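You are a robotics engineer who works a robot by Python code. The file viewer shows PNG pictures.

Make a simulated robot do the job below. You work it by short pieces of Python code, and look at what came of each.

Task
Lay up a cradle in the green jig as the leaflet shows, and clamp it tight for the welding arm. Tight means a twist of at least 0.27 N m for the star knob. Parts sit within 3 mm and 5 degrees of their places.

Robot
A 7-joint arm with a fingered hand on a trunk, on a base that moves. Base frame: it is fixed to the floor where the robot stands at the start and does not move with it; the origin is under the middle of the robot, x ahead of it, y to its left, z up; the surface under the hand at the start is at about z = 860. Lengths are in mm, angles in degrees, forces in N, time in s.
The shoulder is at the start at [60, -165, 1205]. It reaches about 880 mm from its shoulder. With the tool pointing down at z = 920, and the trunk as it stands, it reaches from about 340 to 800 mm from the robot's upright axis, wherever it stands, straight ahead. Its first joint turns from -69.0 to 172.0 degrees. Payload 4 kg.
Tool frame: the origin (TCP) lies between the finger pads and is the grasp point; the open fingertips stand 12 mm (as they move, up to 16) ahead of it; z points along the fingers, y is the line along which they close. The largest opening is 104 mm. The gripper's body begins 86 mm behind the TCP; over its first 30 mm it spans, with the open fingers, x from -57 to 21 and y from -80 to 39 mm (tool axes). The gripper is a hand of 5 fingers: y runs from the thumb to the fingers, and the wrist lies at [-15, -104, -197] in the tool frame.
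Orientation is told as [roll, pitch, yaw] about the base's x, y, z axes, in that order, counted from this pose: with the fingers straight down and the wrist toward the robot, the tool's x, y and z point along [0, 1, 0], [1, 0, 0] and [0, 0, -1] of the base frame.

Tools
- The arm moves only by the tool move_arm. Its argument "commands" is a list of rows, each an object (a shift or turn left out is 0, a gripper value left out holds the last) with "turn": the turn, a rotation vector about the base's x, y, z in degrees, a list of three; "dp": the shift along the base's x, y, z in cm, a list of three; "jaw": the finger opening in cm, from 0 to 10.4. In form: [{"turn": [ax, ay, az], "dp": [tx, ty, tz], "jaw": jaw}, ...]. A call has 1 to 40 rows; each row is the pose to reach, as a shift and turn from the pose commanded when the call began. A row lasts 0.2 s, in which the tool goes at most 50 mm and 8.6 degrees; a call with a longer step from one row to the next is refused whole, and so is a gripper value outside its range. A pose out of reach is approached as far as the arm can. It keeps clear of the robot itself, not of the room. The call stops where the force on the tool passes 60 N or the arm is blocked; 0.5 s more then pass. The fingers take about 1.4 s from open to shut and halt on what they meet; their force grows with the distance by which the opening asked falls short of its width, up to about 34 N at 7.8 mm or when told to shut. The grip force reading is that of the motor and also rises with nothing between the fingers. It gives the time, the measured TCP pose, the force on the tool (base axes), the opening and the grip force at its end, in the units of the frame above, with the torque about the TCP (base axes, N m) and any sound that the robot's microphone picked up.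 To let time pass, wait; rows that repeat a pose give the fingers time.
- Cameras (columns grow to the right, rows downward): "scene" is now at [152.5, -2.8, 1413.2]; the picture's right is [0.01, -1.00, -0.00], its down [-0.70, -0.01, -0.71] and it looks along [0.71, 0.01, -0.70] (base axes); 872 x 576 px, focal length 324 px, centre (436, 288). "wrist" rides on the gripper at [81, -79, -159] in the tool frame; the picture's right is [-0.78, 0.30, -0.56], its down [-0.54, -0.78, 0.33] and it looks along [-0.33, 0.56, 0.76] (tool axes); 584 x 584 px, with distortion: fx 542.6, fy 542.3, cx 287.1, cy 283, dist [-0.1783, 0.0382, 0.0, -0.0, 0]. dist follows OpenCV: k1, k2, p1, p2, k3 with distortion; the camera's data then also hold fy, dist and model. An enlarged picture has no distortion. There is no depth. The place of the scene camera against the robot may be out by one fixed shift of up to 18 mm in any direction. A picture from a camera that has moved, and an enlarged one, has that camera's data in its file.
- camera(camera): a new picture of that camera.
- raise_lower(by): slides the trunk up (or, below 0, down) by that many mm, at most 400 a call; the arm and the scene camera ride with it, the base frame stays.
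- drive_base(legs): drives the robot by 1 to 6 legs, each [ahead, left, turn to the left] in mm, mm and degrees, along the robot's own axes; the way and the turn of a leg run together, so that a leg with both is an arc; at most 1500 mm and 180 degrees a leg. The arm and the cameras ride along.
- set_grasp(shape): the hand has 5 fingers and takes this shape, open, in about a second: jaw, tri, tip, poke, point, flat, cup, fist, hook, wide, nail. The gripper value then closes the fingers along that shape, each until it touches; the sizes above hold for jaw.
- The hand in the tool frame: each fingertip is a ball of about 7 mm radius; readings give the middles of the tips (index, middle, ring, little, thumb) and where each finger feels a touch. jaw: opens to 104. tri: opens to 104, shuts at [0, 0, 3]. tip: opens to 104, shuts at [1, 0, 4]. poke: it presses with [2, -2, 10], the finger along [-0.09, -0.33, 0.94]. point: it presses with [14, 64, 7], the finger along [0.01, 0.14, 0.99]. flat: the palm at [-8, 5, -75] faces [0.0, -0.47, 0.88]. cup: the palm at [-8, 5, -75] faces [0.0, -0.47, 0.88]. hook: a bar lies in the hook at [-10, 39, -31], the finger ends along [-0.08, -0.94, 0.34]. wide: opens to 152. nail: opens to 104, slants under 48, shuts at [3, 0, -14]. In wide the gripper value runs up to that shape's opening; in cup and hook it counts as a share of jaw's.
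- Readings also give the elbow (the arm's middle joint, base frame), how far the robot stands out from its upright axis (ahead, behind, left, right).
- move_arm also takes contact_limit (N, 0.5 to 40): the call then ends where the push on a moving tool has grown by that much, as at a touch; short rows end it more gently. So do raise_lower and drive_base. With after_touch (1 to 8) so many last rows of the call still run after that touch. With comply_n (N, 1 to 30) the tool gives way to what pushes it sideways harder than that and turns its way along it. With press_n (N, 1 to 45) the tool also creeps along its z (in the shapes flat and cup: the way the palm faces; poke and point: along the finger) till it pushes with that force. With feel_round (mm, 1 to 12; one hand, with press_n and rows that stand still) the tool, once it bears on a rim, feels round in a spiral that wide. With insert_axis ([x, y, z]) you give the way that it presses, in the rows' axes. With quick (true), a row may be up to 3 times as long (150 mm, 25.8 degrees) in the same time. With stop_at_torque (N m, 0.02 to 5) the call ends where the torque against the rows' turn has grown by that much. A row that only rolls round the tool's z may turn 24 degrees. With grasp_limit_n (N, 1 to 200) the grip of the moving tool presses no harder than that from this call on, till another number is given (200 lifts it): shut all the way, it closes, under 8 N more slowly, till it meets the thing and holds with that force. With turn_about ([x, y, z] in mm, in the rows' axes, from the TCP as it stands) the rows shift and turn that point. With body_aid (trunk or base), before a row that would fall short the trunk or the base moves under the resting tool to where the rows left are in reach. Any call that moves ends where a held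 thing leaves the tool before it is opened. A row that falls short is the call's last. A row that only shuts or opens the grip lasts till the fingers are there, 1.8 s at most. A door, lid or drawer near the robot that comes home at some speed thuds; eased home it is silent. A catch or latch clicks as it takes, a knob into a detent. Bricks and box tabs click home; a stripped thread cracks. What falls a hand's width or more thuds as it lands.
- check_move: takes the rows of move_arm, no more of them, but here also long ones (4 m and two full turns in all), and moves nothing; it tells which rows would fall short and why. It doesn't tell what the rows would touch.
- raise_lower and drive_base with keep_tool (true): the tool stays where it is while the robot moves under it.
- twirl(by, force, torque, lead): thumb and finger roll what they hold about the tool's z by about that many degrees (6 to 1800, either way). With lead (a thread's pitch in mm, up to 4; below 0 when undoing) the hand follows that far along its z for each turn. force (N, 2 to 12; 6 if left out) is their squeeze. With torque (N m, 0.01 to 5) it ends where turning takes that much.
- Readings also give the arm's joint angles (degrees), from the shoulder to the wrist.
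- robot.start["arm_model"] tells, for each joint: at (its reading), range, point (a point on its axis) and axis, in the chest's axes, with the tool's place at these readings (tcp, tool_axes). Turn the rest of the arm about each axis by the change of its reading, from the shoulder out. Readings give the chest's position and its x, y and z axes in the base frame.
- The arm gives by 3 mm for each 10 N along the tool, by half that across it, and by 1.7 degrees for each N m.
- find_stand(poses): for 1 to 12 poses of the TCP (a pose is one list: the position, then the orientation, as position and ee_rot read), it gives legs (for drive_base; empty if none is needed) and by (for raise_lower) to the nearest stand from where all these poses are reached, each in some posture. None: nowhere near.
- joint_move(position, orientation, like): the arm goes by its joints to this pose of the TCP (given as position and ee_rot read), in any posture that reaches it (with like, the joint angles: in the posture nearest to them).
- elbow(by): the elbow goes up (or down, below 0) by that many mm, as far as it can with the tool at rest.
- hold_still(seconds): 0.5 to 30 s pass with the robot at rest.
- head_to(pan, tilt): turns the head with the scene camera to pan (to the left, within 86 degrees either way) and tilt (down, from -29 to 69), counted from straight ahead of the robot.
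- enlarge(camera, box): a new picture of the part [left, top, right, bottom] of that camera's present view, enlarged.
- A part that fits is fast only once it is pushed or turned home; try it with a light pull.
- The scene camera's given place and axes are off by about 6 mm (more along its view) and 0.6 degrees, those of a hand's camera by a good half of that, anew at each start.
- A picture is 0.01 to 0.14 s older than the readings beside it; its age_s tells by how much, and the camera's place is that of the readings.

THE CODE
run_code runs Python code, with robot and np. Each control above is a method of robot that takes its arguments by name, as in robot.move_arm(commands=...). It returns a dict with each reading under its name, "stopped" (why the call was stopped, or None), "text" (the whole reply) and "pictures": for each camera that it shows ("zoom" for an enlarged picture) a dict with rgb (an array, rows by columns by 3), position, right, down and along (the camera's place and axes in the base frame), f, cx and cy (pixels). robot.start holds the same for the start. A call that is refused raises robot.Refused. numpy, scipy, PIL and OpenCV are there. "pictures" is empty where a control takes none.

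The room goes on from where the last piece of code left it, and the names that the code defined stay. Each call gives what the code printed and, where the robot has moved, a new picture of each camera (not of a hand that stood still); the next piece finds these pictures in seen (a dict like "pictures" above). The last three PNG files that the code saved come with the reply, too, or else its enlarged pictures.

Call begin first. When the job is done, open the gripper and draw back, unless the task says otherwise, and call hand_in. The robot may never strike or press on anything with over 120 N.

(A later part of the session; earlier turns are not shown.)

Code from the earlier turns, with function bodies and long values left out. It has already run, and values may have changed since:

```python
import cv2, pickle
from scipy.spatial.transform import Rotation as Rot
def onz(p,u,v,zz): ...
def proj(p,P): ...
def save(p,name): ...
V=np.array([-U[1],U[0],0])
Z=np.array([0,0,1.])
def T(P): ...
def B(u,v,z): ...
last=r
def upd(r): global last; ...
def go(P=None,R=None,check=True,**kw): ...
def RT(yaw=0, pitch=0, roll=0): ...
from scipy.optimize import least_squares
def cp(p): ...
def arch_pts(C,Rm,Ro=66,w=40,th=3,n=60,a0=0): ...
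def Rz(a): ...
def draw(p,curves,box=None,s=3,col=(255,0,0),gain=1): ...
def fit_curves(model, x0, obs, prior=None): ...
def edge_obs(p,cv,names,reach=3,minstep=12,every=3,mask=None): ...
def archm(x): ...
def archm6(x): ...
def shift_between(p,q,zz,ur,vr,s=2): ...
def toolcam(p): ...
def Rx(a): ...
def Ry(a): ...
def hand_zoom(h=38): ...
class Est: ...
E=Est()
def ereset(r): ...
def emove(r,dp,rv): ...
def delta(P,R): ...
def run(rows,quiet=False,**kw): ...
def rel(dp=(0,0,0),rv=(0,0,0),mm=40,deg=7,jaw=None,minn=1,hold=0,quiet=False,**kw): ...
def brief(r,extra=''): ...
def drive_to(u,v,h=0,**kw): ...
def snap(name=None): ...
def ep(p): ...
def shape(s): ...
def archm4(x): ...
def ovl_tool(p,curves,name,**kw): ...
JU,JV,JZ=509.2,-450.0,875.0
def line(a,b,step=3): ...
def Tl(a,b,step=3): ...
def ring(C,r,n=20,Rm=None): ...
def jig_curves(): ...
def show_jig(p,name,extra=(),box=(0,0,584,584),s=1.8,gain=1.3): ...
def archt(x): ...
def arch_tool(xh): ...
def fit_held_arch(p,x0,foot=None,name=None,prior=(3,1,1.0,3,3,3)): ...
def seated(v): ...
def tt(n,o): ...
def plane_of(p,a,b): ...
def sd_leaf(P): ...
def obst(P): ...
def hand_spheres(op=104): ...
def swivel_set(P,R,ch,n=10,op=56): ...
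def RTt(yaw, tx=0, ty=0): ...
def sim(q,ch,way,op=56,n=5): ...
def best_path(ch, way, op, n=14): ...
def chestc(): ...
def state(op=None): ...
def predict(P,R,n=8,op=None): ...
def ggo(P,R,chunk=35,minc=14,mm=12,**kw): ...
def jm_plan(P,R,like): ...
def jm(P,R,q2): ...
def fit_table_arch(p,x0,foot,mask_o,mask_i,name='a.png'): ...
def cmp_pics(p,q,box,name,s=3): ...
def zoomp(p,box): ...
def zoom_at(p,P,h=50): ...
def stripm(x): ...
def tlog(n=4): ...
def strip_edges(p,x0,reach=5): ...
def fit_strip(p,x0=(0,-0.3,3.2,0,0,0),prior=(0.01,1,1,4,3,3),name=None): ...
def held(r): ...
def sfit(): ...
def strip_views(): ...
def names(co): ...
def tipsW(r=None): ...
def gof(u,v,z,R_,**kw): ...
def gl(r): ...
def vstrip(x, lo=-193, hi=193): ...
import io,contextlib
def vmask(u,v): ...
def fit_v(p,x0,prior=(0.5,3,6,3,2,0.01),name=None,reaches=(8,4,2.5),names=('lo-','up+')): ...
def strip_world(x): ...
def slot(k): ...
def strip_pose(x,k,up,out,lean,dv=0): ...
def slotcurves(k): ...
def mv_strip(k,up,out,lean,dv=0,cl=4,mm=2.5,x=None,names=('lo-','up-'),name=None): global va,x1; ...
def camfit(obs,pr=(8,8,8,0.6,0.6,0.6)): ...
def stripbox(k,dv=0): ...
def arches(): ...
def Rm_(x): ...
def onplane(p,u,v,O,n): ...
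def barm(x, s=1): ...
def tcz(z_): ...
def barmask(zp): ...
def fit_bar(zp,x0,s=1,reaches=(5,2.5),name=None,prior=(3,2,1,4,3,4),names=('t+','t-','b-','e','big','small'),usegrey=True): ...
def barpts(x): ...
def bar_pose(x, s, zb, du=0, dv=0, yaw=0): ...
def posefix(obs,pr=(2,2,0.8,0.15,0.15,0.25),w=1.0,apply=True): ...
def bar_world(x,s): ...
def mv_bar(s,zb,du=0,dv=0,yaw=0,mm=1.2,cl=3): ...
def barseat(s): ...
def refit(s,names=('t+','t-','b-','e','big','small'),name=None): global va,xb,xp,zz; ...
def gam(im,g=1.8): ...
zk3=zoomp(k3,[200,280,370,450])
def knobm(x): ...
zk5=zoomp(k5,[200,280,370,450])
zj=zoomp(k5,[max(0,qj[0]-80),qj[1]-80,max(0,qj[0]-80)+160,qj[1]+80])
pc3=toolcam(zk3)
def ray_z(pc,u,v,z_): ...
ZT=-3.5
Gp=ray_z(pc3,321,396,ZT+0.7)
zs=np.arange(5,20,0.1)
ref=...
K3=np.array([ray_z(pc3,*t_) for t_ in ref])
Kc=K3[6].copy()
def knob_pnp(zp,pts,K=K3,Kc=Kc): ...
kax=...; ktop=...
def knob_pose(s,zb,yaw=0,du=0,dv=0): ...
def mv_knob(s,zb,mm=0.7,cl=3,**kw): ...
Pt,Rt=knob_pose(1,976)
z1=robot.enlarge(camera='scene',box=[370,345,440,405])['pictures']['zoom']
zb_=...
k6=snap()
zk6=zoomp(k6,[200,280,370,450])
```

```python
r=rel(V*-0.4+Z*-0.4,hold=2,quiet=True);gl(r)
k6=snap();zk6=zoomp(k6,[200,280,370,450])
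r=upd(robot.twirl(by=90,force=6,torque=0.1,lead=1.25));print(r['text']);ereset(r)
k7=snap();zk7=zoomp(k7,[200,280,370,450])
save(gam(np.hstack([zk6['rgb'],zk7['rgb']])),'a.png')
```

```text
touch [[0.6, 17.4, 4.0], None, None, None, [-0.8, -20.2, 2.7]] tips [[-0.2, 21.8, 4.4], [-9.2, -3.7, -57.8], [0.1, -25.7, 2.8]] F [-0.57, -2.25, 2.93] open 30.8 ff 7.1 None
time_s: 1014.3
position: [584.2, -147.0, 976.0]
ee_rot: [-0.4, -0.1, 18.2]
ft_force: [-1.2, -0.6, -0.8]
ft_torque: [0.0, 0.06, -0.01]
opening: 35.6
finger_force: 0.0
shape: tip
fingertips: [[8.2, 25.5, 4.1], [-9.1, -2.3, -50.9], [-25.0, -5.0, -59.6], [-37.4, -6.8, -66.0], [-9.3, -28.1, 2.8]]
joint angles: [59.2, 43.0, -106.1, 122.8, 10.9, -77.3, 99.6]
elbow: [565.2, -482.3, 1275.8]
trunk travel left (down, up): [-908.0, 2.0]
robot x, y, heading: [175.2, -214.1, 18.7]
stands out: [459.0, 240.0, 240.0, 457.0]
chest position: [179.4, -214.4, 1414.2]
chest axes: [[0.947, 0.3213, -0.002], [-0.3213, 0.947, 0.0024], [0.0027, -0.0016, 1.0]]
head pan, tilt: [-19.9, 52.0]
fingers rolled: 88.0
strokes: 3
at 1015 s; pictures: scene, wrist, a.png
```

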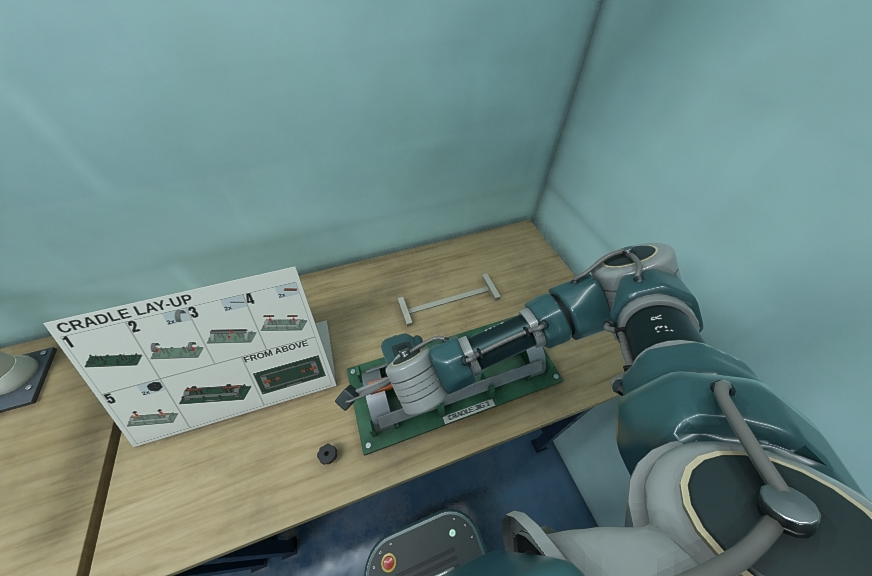

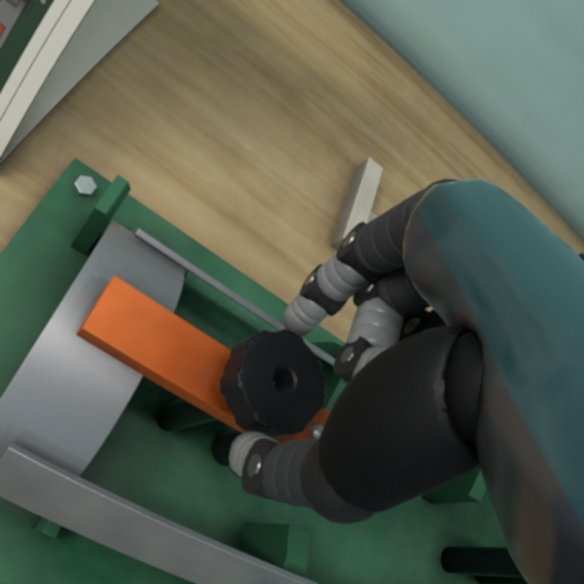

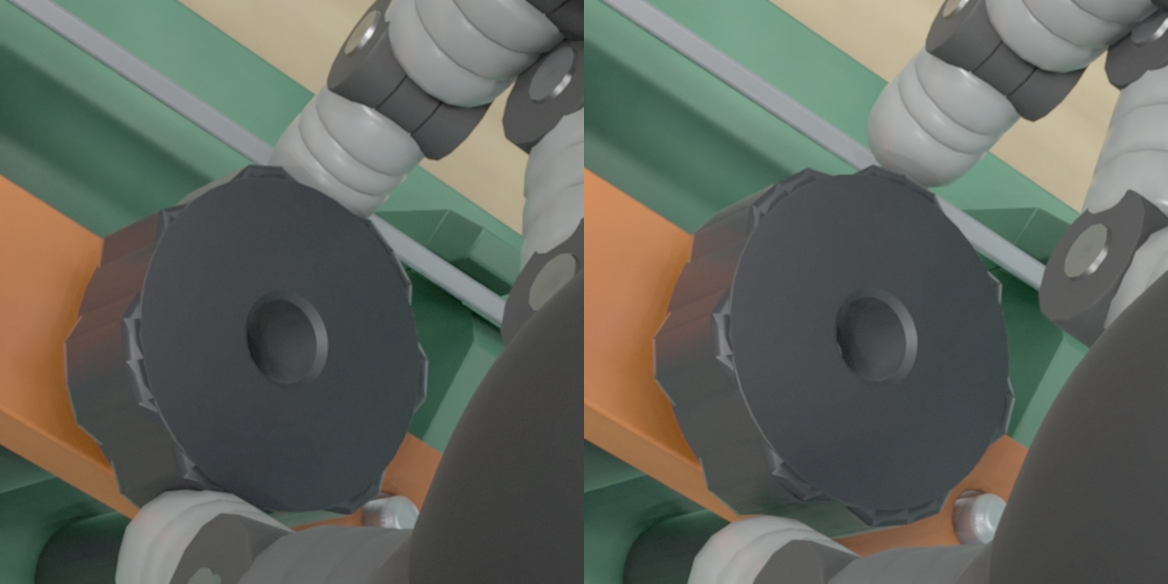

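```python
print(last['fingertips'],last['opening'])
def fit_knob(zp,x0,name=None,pz=0.6):
    pc=toolcam(zp);q=dict(pc);q['rgb']=gam(zp['rgb'],2.2);x=np.array(x0,float)
    for reach in (10,5,2.5):
        e=edge_obs(q,knobm(x),('top','ch','bore'),reach=reach,minstep=6,every=1)
        for it in range(3):
            with contextlib.redirect_stdout(io.StringIO()) as f_: x=fit_curves(knobm,np.array(x0,float),e,prior=np.array([3,3,pz/3,0.3,0.3]))
            cv=knobm(x);keep=[]
            for o_ in e:
                qq_=proj(pc,cv[o_[1]]);a=qq_[:-1];d=qq_[1:]-a;pt=np.array(o_[2:]);t=np.clip(((pt-a)*d).sum(1)/(d*d).sum(1),0,1)
                keep.append(np.linalg.norm(pt-a-t[:,None]*d,axis=1).min())
            e=[o_ for o_,k in zip(e,keep) if k<max(1.0,1.8*np.median(keep))]
    print(f_.getvalue().strip(),len(e),'world',T(zp['EP']+zp['ER']@x[:3]))
    if name: save(draw(pc,list(knobm(x).values()),box=np.array([0,0,584,584]),s=2,gain=1.8),name)
    return x
def polar(zp,x,r0=15,r1=21):
    a=np.radians(np.arange(0,360,0.3));rr=np.arange(r1,r0,-0.05)
    Pp=x[:3]+np.stack([rr[:,None]*np.cos(a),rr[:,None]*np.sin(a),0.7+0*rr[:,None]*a],-1)
    uv=proj(toolcam(zp),Pp.reshape(-1,3)).reshape(len(rr),len(a),2).astype(np.float32)
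    im=cv2.remap(gam(zp['rgb'],2.2),uv[...,0],uv[...,1],cv2.INTER_CUBIC)
    for d in range(0,360,30): cv2.putText(im,str(d),(int(d/0.3),116),0,0.4,(255,255,0),1)
    return im
xk6=fit_knob(zk6,[-0.5,-1.1,-3.7,0,0]);xk7=fit_knob(zk7,[-0.9,-0.9,-3.7,0,0],name='b.png')
save(np.vstack([polar(zk3,np.r_[Kc,0,0]),polar(zk6,xk6),polar(zk7,xk7)]),'a.png')
```

```text
[[-0.5, 28.1, 3.5], [-9.0, -3.7, -46.5], [-24.9, -7.0, -54.6], [-35.2, -7.5, -62.3], [-0.2, -28.5, 2.9]] 39.7
fit [-0.5  -1.1  -3.8  -0.3   0.05] rms 0.51 89 world [ 509.3  -323.02  979.26]
fit [-0.98 -0.57 -3.9  -0.07  0.27] rms 0.5 93 world [ 507.92 -323.96  979.9 ]
at 1015 s; pictures: b.png, a.png
```

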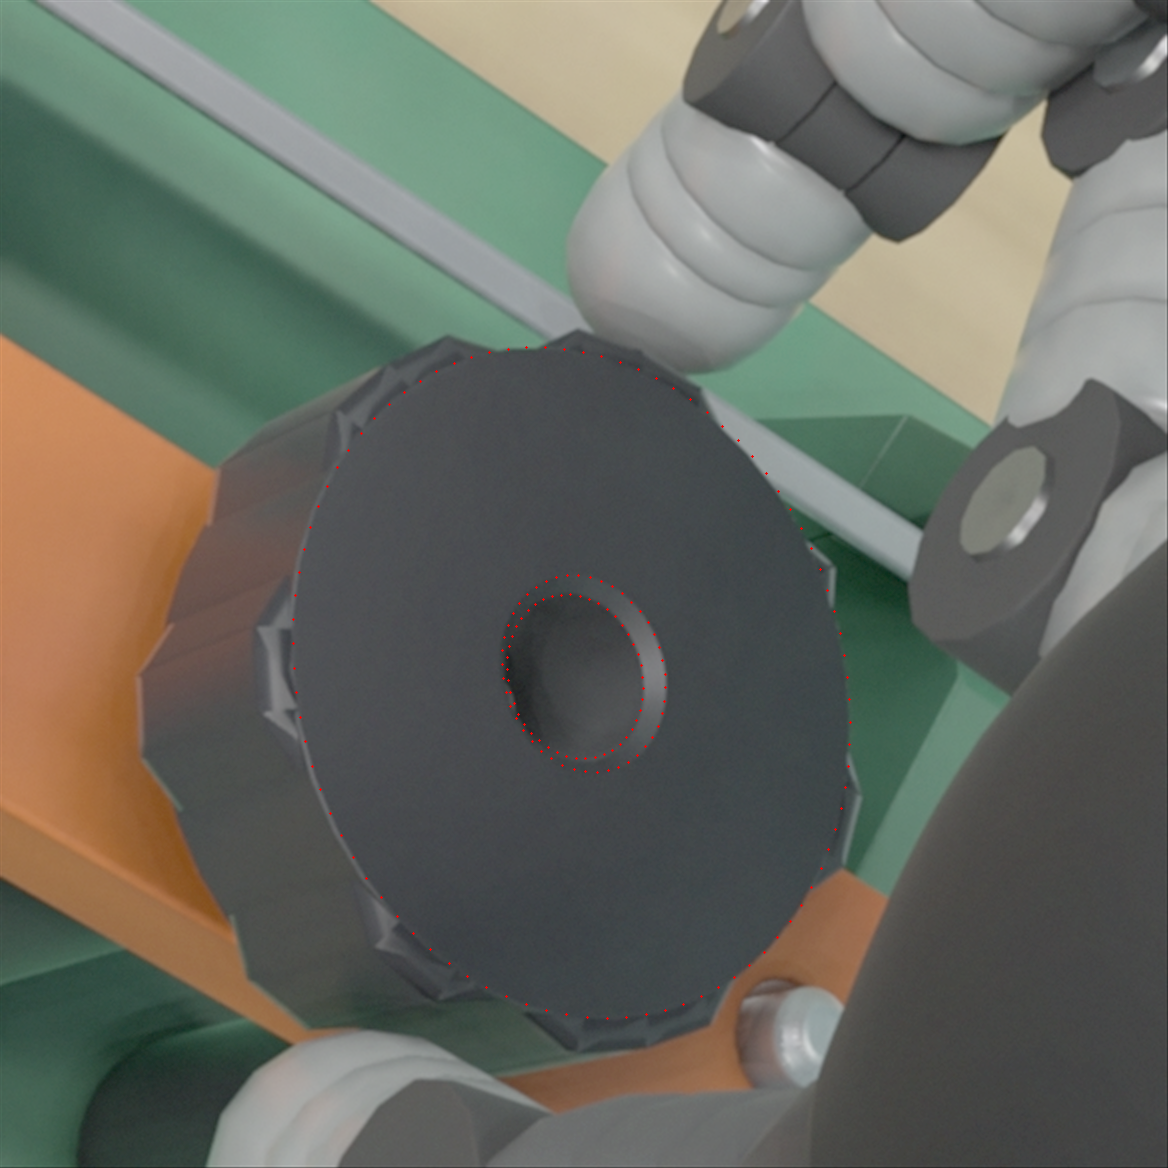

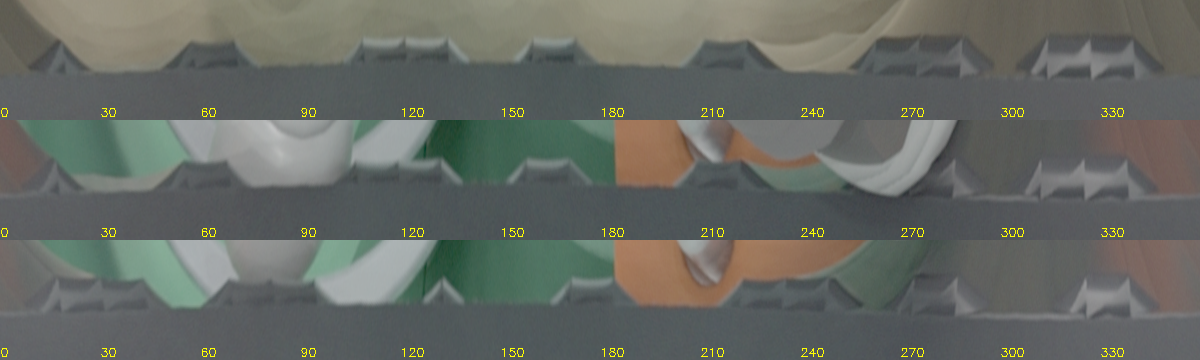

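```python
r=rel(E.R@np.array([-0.9,0,0]),hold=1,quiet=True)
def tw(**kw):
    r=upd(robot.twirl(**kw));ereset(r)
    print({k:v for k,v in r.items() if k not in('text','pictures','joint angles','elbow','chest position','chest axes','head pan, tilt','stands out','robot x, y, heading','trunk travel left (down, up)','fingertips','shape')},T(r['position']));return r
POL=[polar(zk7,xk7)]
def kview(x0=None):
    global xk,kk,zk
    kk=snap();zk=zoomp(kk,[200,280,370,450]);xk=fit_knob(zk,xk7 if x0 is None else x0,name='b.png',pz=1.5);POL.append(polar(zk,xk));save(np.vstack(POL[-5:]),'a.png')
r=tw(by=360,force=6,torque=0.1,lead=1.25)
kview([0,-0.6,-3.7,0,0])
```

```text
{'stopped': None, 'time_s': 1038.1, 'position': [585.3, -146.9, 974.1], 'ee_rot': [-0.4, -0.1, 18.2], 'ft_force': [-0.3, 0.2, 0.4], 'mean force': [-0.66, 0.05, 0.09], 'ft_torque': [0.0, -0.01, 0.02], 'opening': 29.5, 'finger_force': 0.2, 'fingers rolled': 360.0, 'strokes': 10} [ 509.57 -323.25  974.1 ]
fit [ 0.67 -0.54 -4.39 -0.06 -0.27] rms 0.57 87 world [ 509.03 -322.55  978.48]
at 1039 s; pictures: scene, wrist, b.png, a.png
```

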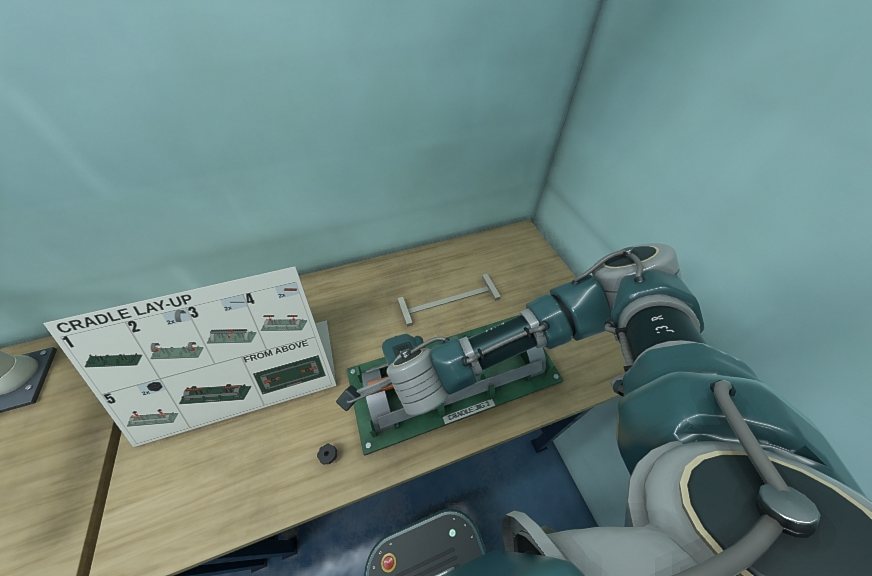

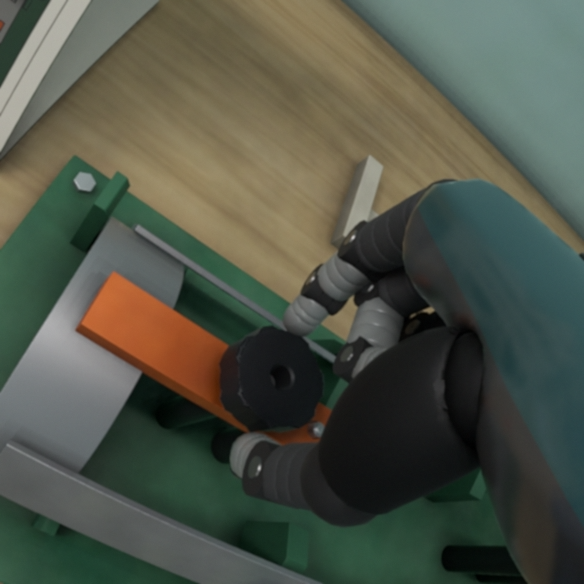

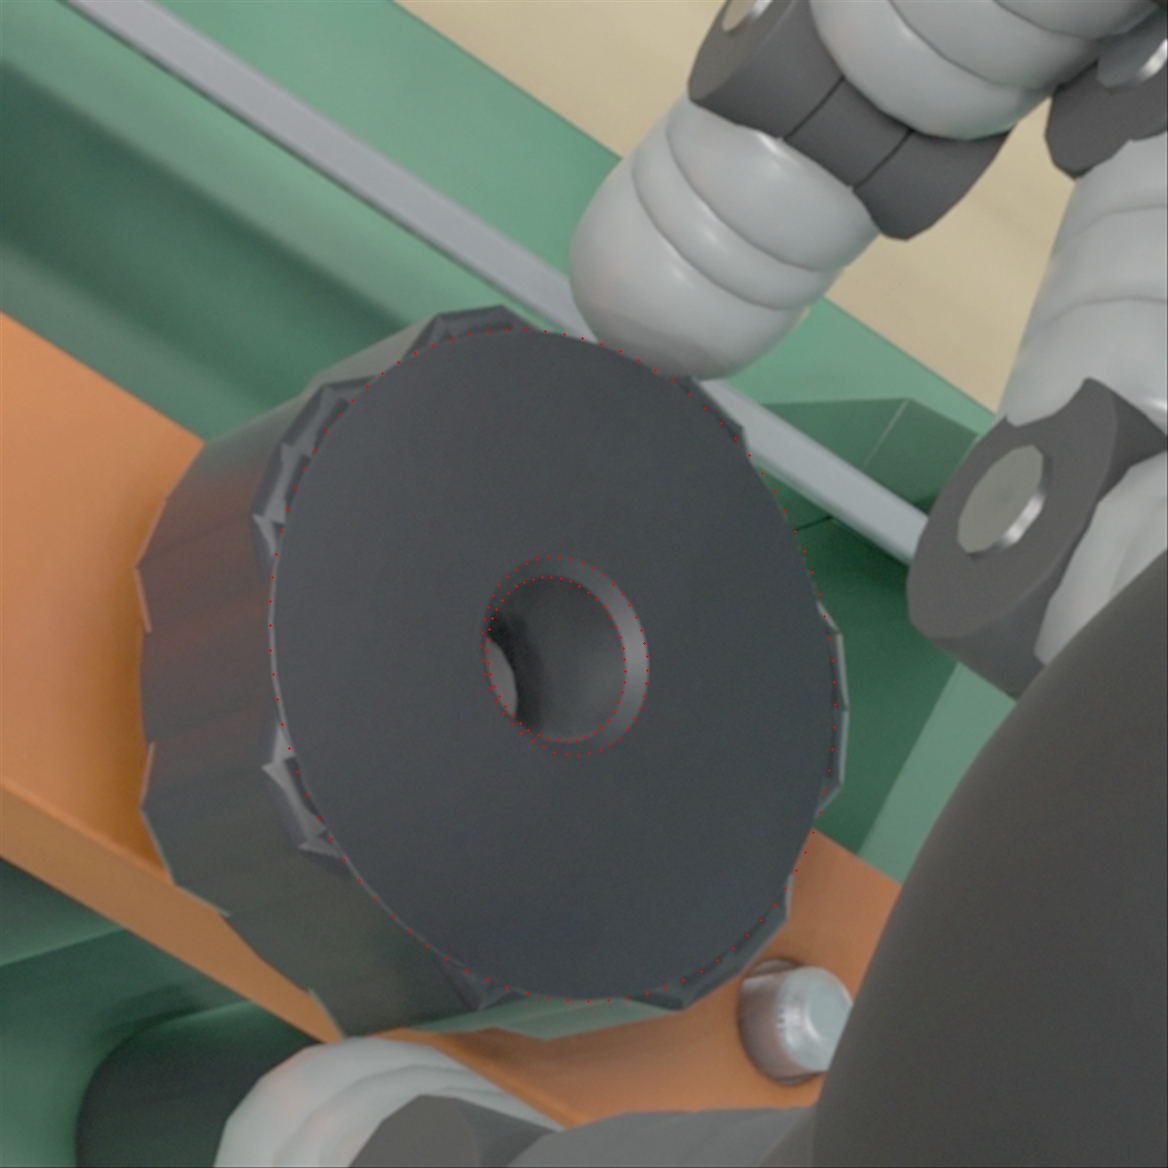

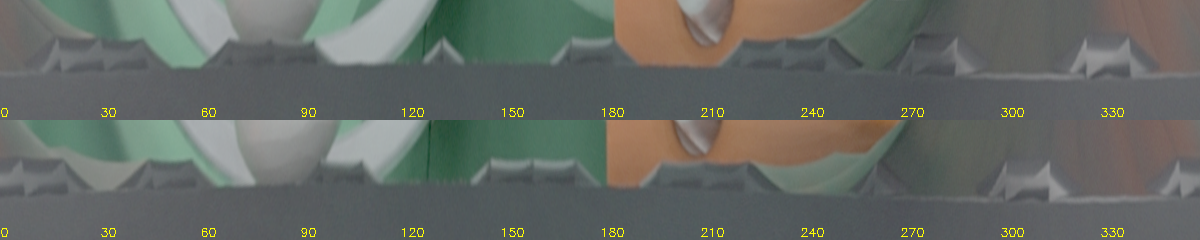

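```python
r=rel(E.R@np.array([0.4,0,0]),hold=1,quiet=True)
r=tw(by=720,force=6,torque=0.1,lead=1.25)
kview([0.2,-0.6,-4,0,0])
```

```text
{'stopped': 'the twist at the wrist rose to the torque asked for', 'time_s': 1075.8, 'position': [586.0, -146.7, 973.9], 'ee_rot': [-0.2, -0.2, 18.3], 'ft_force': [0.3, 0.6, 0.4], 'mean force': [-1.06, -1.01, 0.13], 'ft_torque': [-0.02, 0.0, 0.02], 'opening': 41.3, 'finger_force': 0.1, 'fingers rolled': 665.0, 'strokes': 17} [ 510.3  -323.28  973.9 ]
fit [ 0.42 -1.4  -3.98  0.1  -0.51] rms 0.55 93 world [ 508.89 -322.85  977.88]
at 1076 s; pictures: scene, wrist, b.png, a.png
```

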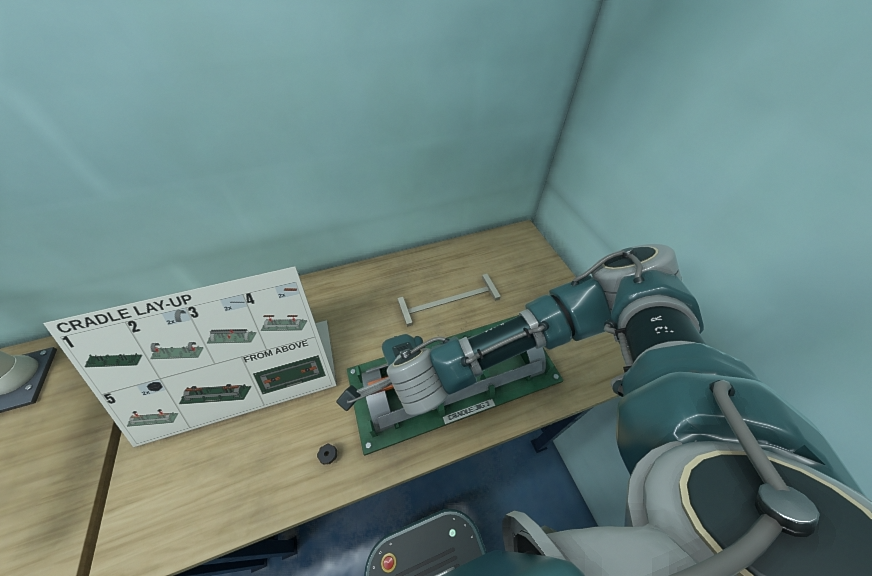

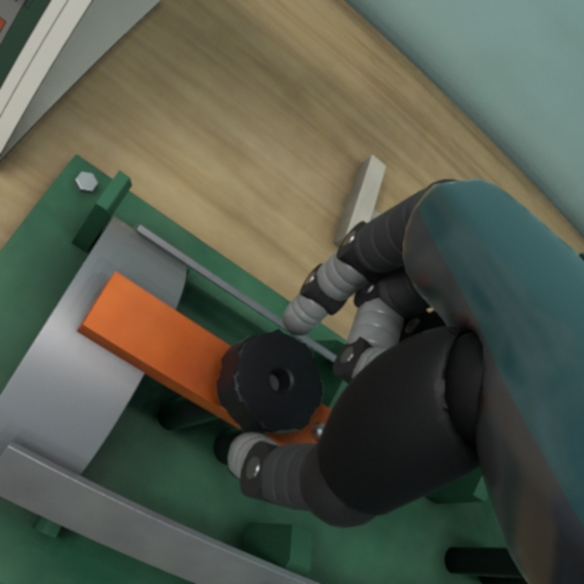

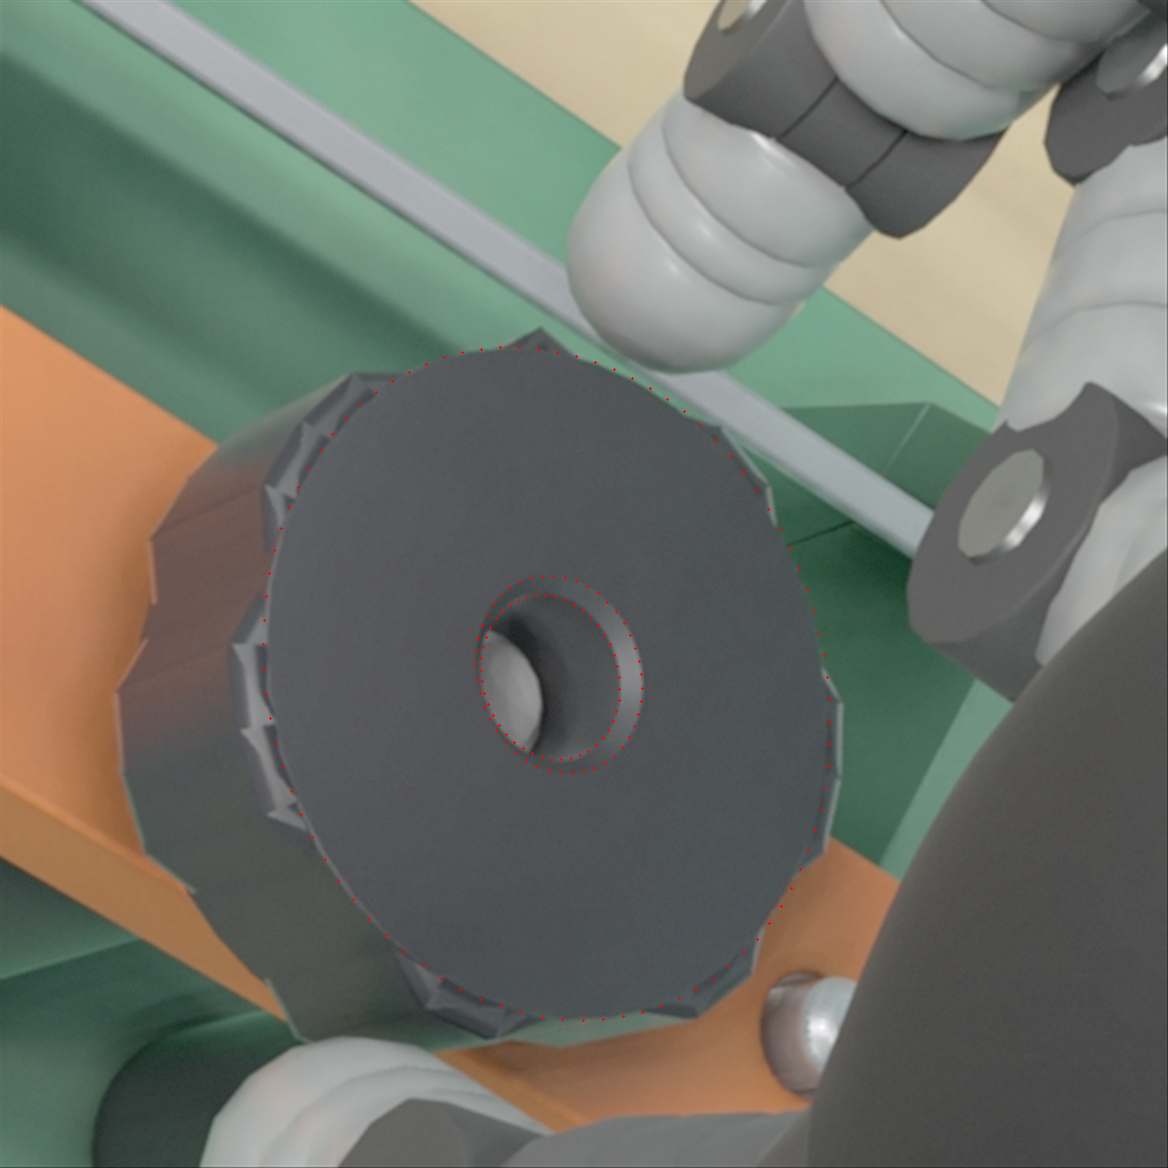

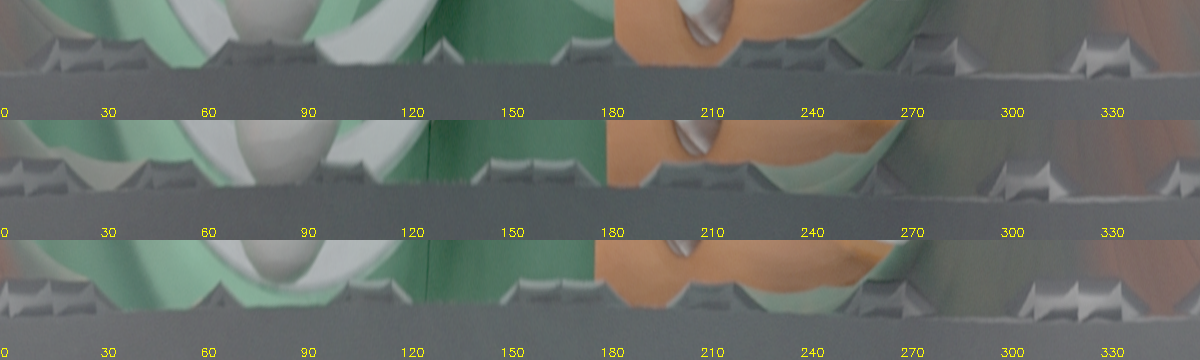

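```python
r=rel(E.R@np.array([0.3,-1.1,0]),jaw=50,hold=1,quiet=True)
r=go(E.P.copy(),RT(22),deg=5,quiet=True);state()
kview([0,-0.3,-4,0,0])
def tq(n=4):
    ms=[];fs=[]
    for i in range(n):
        r=upd(robot.hold_still(seconds=0.5));ms.append(r['ft_torque']);fs.append(r['mean force'])
    return np.mean(ms,0),np.mean(fs,0),r
M0,F0,_=tq(6);print('zero',M0.round(3),F0.round(2))
r=rel((0,0,0),jaw=0,hold=3,grasp_limit_n=8,quiet=True);gl(r)
r=rel((0,0,0),jaw=0,hold=3,grasp_limit_n=22,quiet=True);gl(r)
M,F,r=tq(4);print('gripped',(M-M0).round(3),F.round(2))
ang=0
for k_ in range(6):
    r=rel((0,0,0),(0,0,-3),deg=1.5,quiet=True);ang+=3
    M,F,r2=tq(3);print(ang,'Mz',(M-M0).round(3),'F',F.round(1),r['stopped'],r.get('sound'),r2['touch'][0],r2['touch'][4],r2['finger_force'])
    if abs(M[2]-M0[2])>0.3 or r['stopped']: break
kview([0,-0.3,-4,0,0])
```

```text
clear [(122.0, 'table', 'th'), (135.0, 'leaf', 'f'), (158.0, 'stand', 'tip'), (182.0, 'side', 'upper')] elbow [ 376.35 -660.79 1303.1 ] q [  65.   48. -112.  122.   11.  -56.   82.]
fit [ 0.82  0.13 -4.36  0.43 -0.56] rms 0.58 89 world [ 508.42 -322.53  976.87]
zero [-0.01 -0.    0.  ] [-0.01  0.01 -0.13]
   touch [[0.8, 19.4, 3.9], None, None, None, [0.7, -18.0, 2.7]] tips [[-1.3, 24.4, 4.4], [-7.6, -3.4, -56.2], [0.0, -24.6, 2.8]] F [0.99, 0.42, 0.08] open 31.8 ff 5.9 None
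   touch [[-1.3, 19.0, 4.3], None, None, None, [0.0, -19.2, 3.1]] tips [[-0.8, 21.7, 3.7], [-8.2, -2.7, -57.7], [0.2, -22.6, 2.1]] F [2.61, 0.15, -0.07] open 28.2 ff 22.3 None
gripped [0.01 0.02 0.15] [1.51 3.06 0.03]
3 Mz [ 0.03 -0.    0.12] F [ 0.8  2.8 -0. ] None None [-0.2, 19.1, 3.8] [1.4, -17.5, 3.0] 22.1
6 Mz [0.01 0.02 0.2 ] F [-1.   2.3 -0. ] None None [0.5, 18.3, 4.5] [0.8, -19.1, 2.2] 22.1
9 Mz [ 0.02 -0.03  0.17] F [ 1.  -0.2  0.1] None None [1.7, 18.9, 4.6] [2.2, -18.8, 2.2] 21.8
12 Mz [-0.    0.    0.24] F [ 1.8 -1.5 -0.1] None None [0.9, 18.4, 4.0] [3.2, -19.1, 3.0] 22.7
15 Mz [-0.01 -0.    0.23] F [ 2.4 -2.6  0.5] None None [2.4, 18.4, 3.5] [3.1, -18.8, 2.8] 22.4
18 Mz [ 0.01 -0.03  0.24] F [ 1.5 -3.9  0.3] None None [2.1, 19.0, 4.2] [3.8, -18.5, 2.6] 22.0
fit [ 1.58 -0.5  -4.64  0.31 -0.65] rms 0.58 92 world [ 508.01 -322.09  976.56]
at 1101 s; pictures: scene, wrist, b.png, a.png
```

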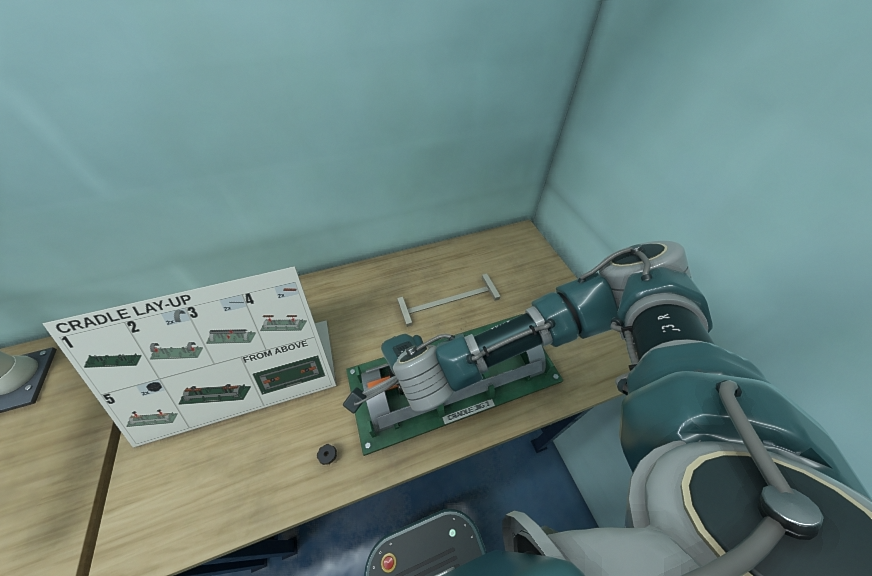

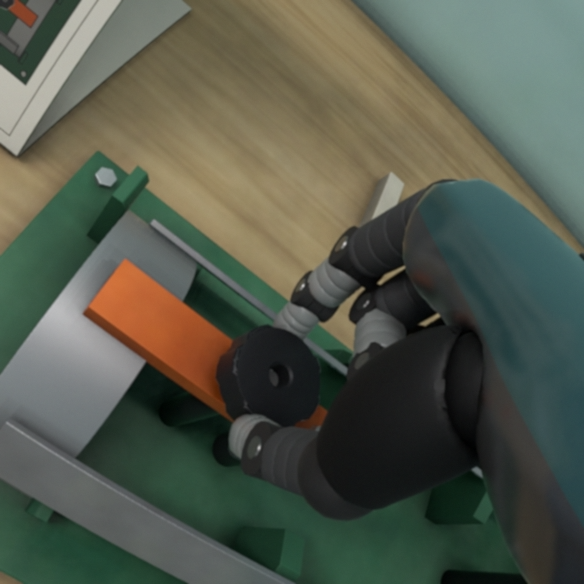

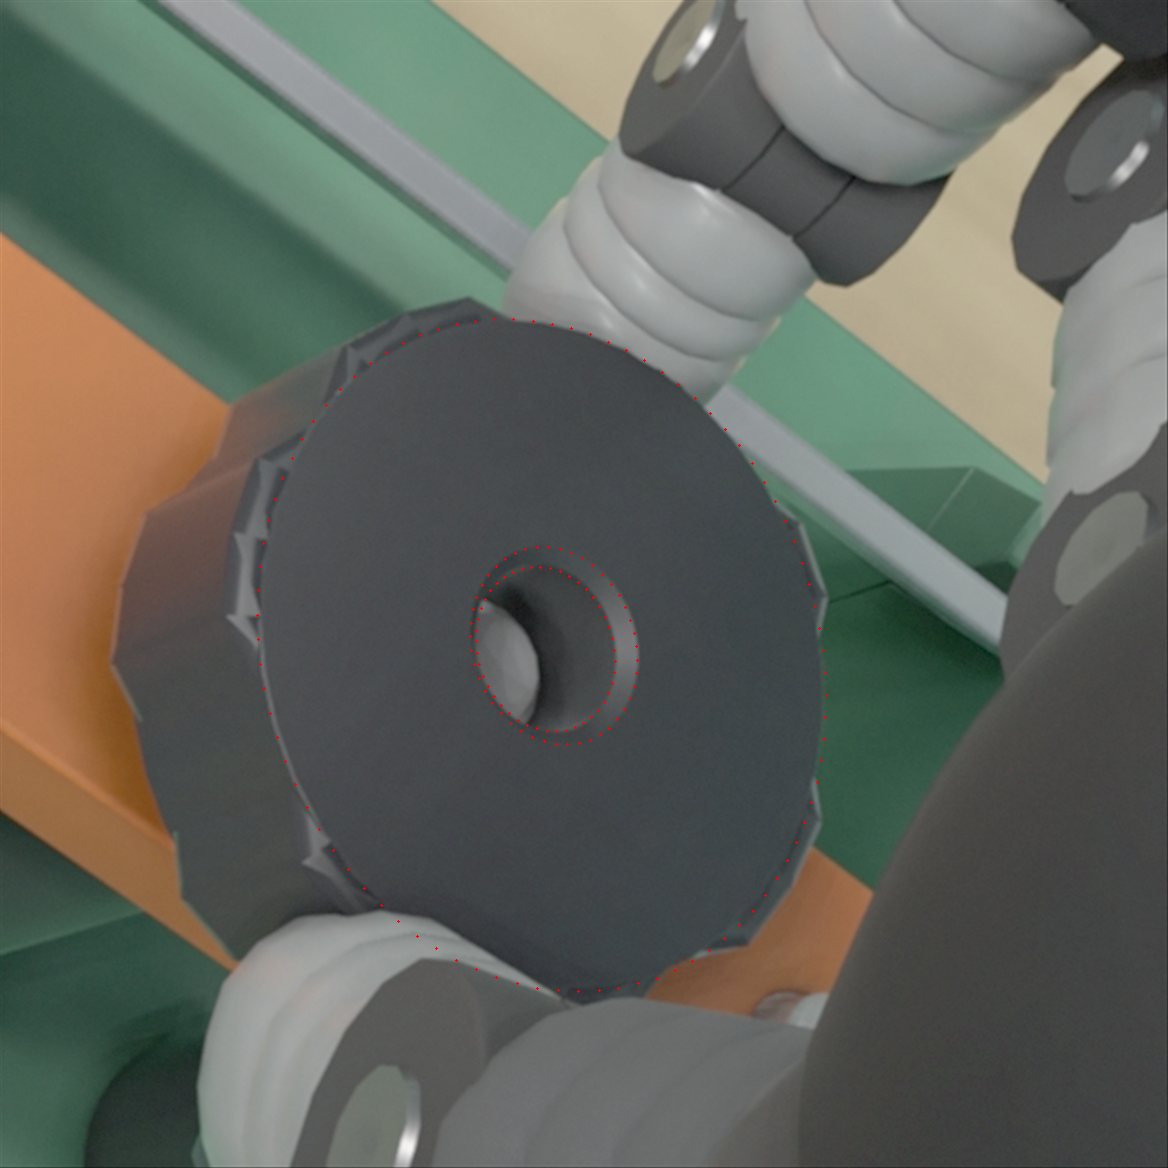

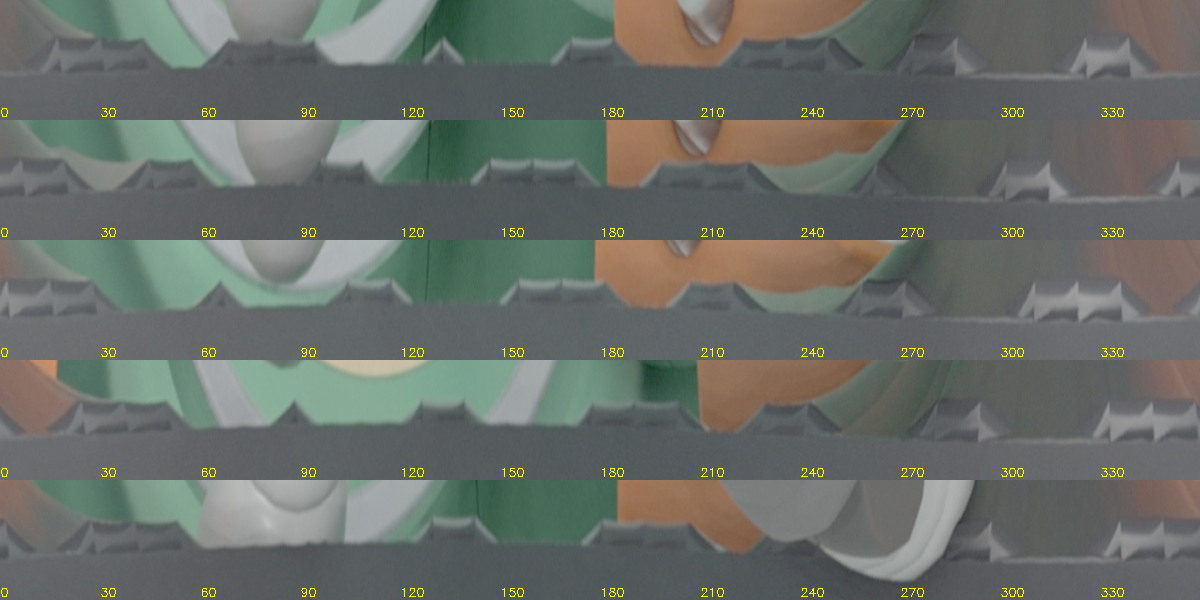

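```python
def tighten(target=0.38,maxn=14,step=3):
    global ang
    F=np.zeros(3)
    for k_ in range(maxn):
        dp=np.r_[np.clip(F[:2]*0.12,-0.5,0.5),0]
        r=rel(dp,(0,0,-step),deg=1.5,quiet=True);ang+=step
        M,F,r2=tq(3);print(ang,'Mz',(M-M0).round(3),'F',F.round(1),r['stopped'],r.get('sound'),r2.get('touch') and (r2['touch'][0],r2['touch'][4]),r2['finger_force'])
        if abs(M[2]-M0[2])>target or r['stopped'] or r.get('sound'): break
tighten(0.38,10)
kview([0.5,-0.3,-4,0,0]);state()
```

```text
21 Mz [-0.01 -0.03  0.27] F [ 0.9 -4.7 -0.1] None None ([2.3, 18.1, 4.4], [3.8, -18.9, 2.8]) 22.1
24 Mz [-0.   -0.04  0.29] F [ 0.5 -3.8 -0. ] None None ([1.8, 19.0, 4.6], [3.7, -19.3, 3.6]) 22.0
27 Mz [ 0.01 -0.01  0.28] F [ 0.2 -2.5 -0. ] None None ([1.7, 18.3, 4.2], [4.5, -19.1, 3.2]) 21.9
30 Mz [ 0.01 -0.01  0.31] F [-0.6 -2.6 -0.1] None None ([2.5, 18.5, 3.7], [4.5, -19.1, 3.4]) 21.5
33 Mz [ 0.01 -0.03  0.34] F [-1.1 -2.8  0. ] None None ([2.1, 18.8, 4.0], [4.3, -18.8, 2.5]) 21.6
36 Mz [ 0.02 -0.02  0.33] F [-1.3 -2.7 -0. ] None None ([1.6, 18.0, 4.7], [4.0, -19.3, 2.7]) 21.8
39 Mz [ 0.01 -0.03  0.37] F [-1.4  1.  -0. ] None None ([3.2, 19.5, 3.8], [5.3, -19.2, 3.4]) 21.9
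42 Mz [ 0.01 -0.01  0.38] F [-1.2 -0.9 -0. ] None None ([2.4, 19.1, 4.4], [4.7, -19.4, 2.8]) 21.9
45 Mz [ 0.03 -0.    0.38] F [-0.7  1.1  0.2] None None ([2.2, 18.6, 4.7], [3.9, -18.6, 2.7]) 22.1
48 Mz [ 0.03 -0.03  0.4 ] F [-0.9  1.8  1.2] None None ([3.5, 17.7, 4.0], [4.0, -19.3, 2.8]) 21.8
fit [ 2.1  -0.8  -4.88  0.48 -0.1 ] rms 0.8 36 world [ 507.65 -322.94  976.51]
clear [(122.0, 'table', 'th'), (160.0, 'leaf', 'tip'), (176.0, 'stand', 'tip'), (240.0, 'side', 'upper')] elbow [ 391.09 -606.36 1236.6 ] q [  54.   36. -100.  120.   15.  -96.  117.]
at 1124 s; pictures: scene, wrist, b.png, a.png
```

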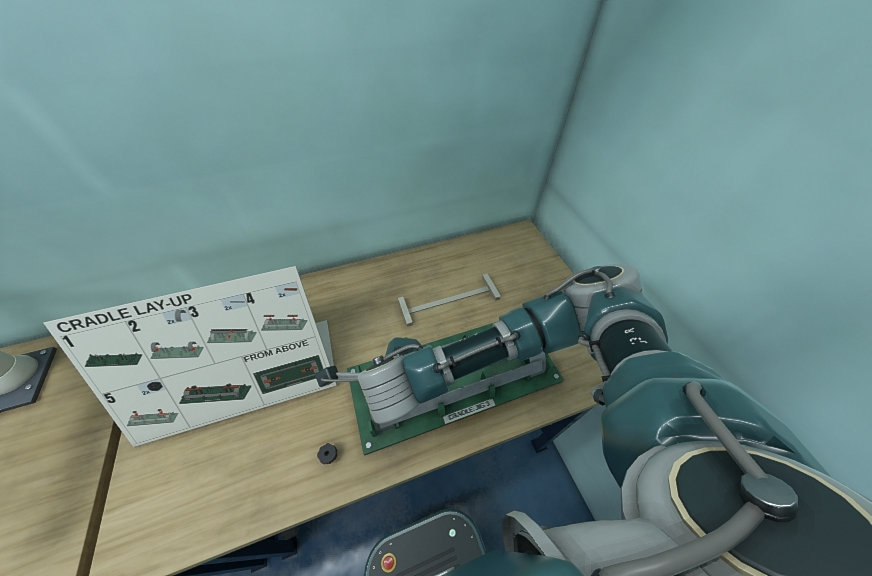

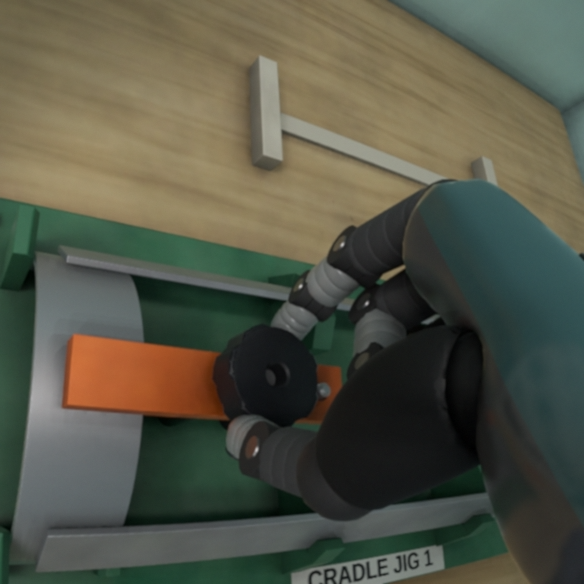

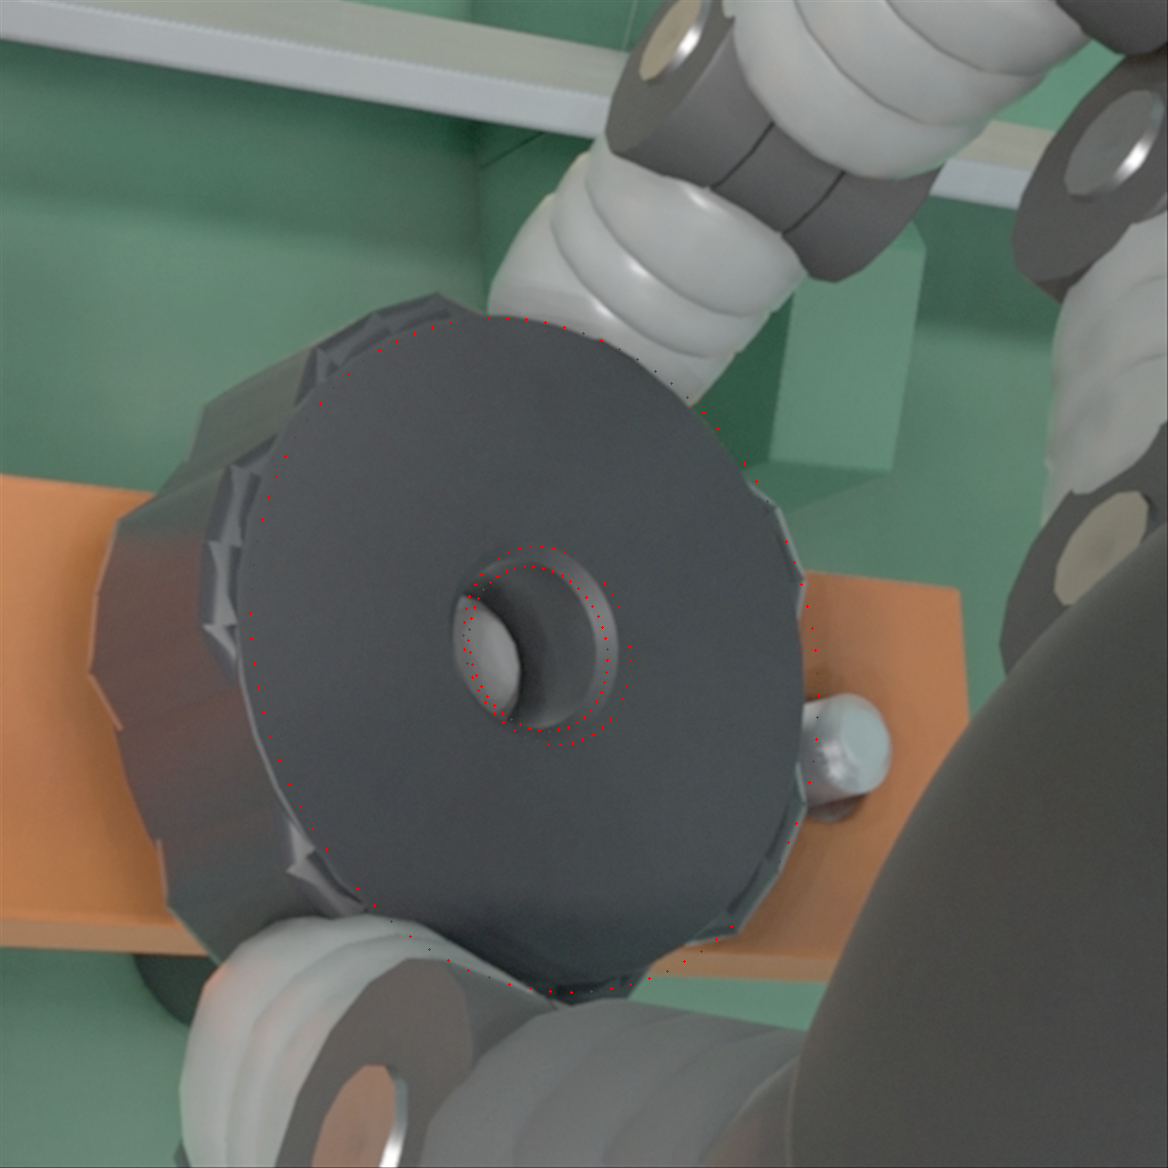

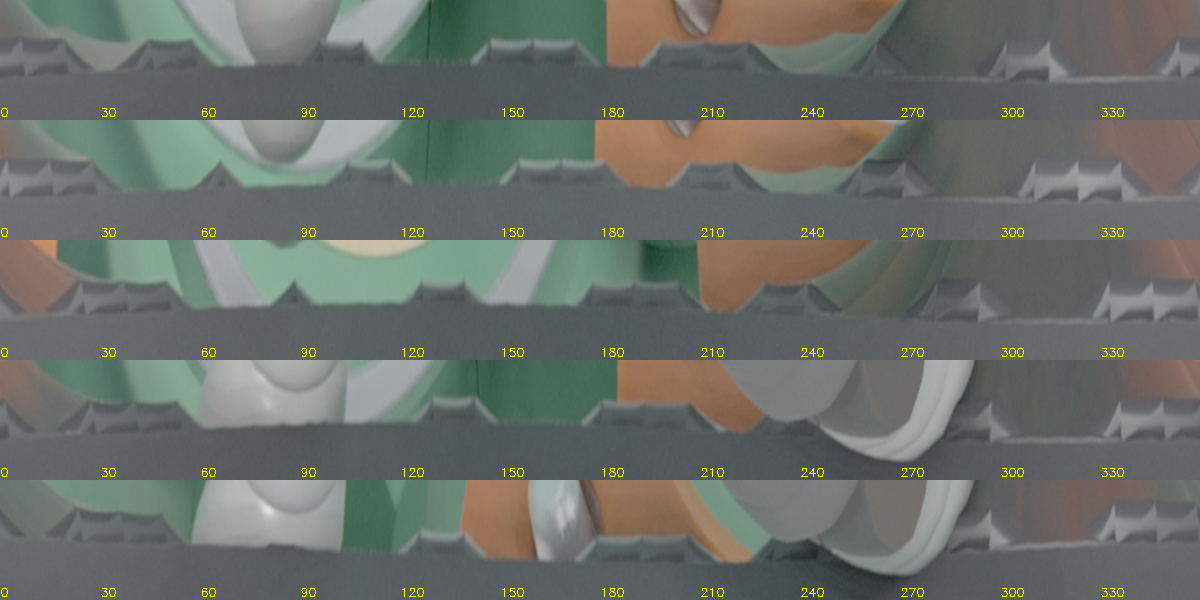

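```python
r=rel((0,0,0),jaw=54,hold=3,quiet=True);gl(r)
r=rel((0,0,35),mm=8,quiet=True,contact_limit=4);gl(r)
r=ggo(B(500,-300,1030),RT(0),chunk=80,mm=20)
drive_to(70,-110,0);state()
z1=robot.enlarge(camera='scene',box=[380,330,520,430])['pictures']['zoom'];save(z1,'a.png')
```

```text
touch None tips [[0.3, 33.9, 5.3], [-7.7, -3.9, -47.5], [0.1, -35.9, 2.2]] F [0.02, 0.37, 0.56] open 56.8 ff 0.0 None
   touch None tips [[0.3, 33.9, 5.3], [-7.7, -3.9, -47.5], [0.1, -35.9, 2.2]] F None open 56.8 ff 0.0 None
t=1131.0 read=[ 500.41 -299.68 1030.8 ] est=[ 500.05 -299.96 1030.09] rot=[-0.1 -0.1 17.9] F=[ 0.1  0.  -0.6] M=[-0.02  0.02  0.  ] open=56.8 ff=0.1 q= [62, 41, -101, 130, 18, -87, 98] 
   least clearance (150.0, 'leaf', 'tip') elbow [ 399.32 -625.41 1284.1 ]
t=1133.0 read=[ 471.25 -151.22 1029.7 ] est=[ 471.25 -151.22 1029.7 ] rot=[-0.1 -0.1 17.8] F=[-0.1  1.2 -0.5] M=[0.03 0.   0.03] open=56.8 ff=0.0 q= [62, 41, -101, 130, 18, -87, 98] 
base [  72.04 -109.56    0.6 ] [454.0, 240.0, 240.0, 445.0]
clear [(137.0, 'leaf', 'tip'), (176.0, 'stand', 'tip'), (180.0, 'table', 'th'), (366.0, 'side', 'upper')] elbow [ 369.92 -479.92 1284.4 ] q [  62.   41. -101.  130.   18.  -87.   98.]
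at 1133 s; pictures: scene, wrist, a.png
```

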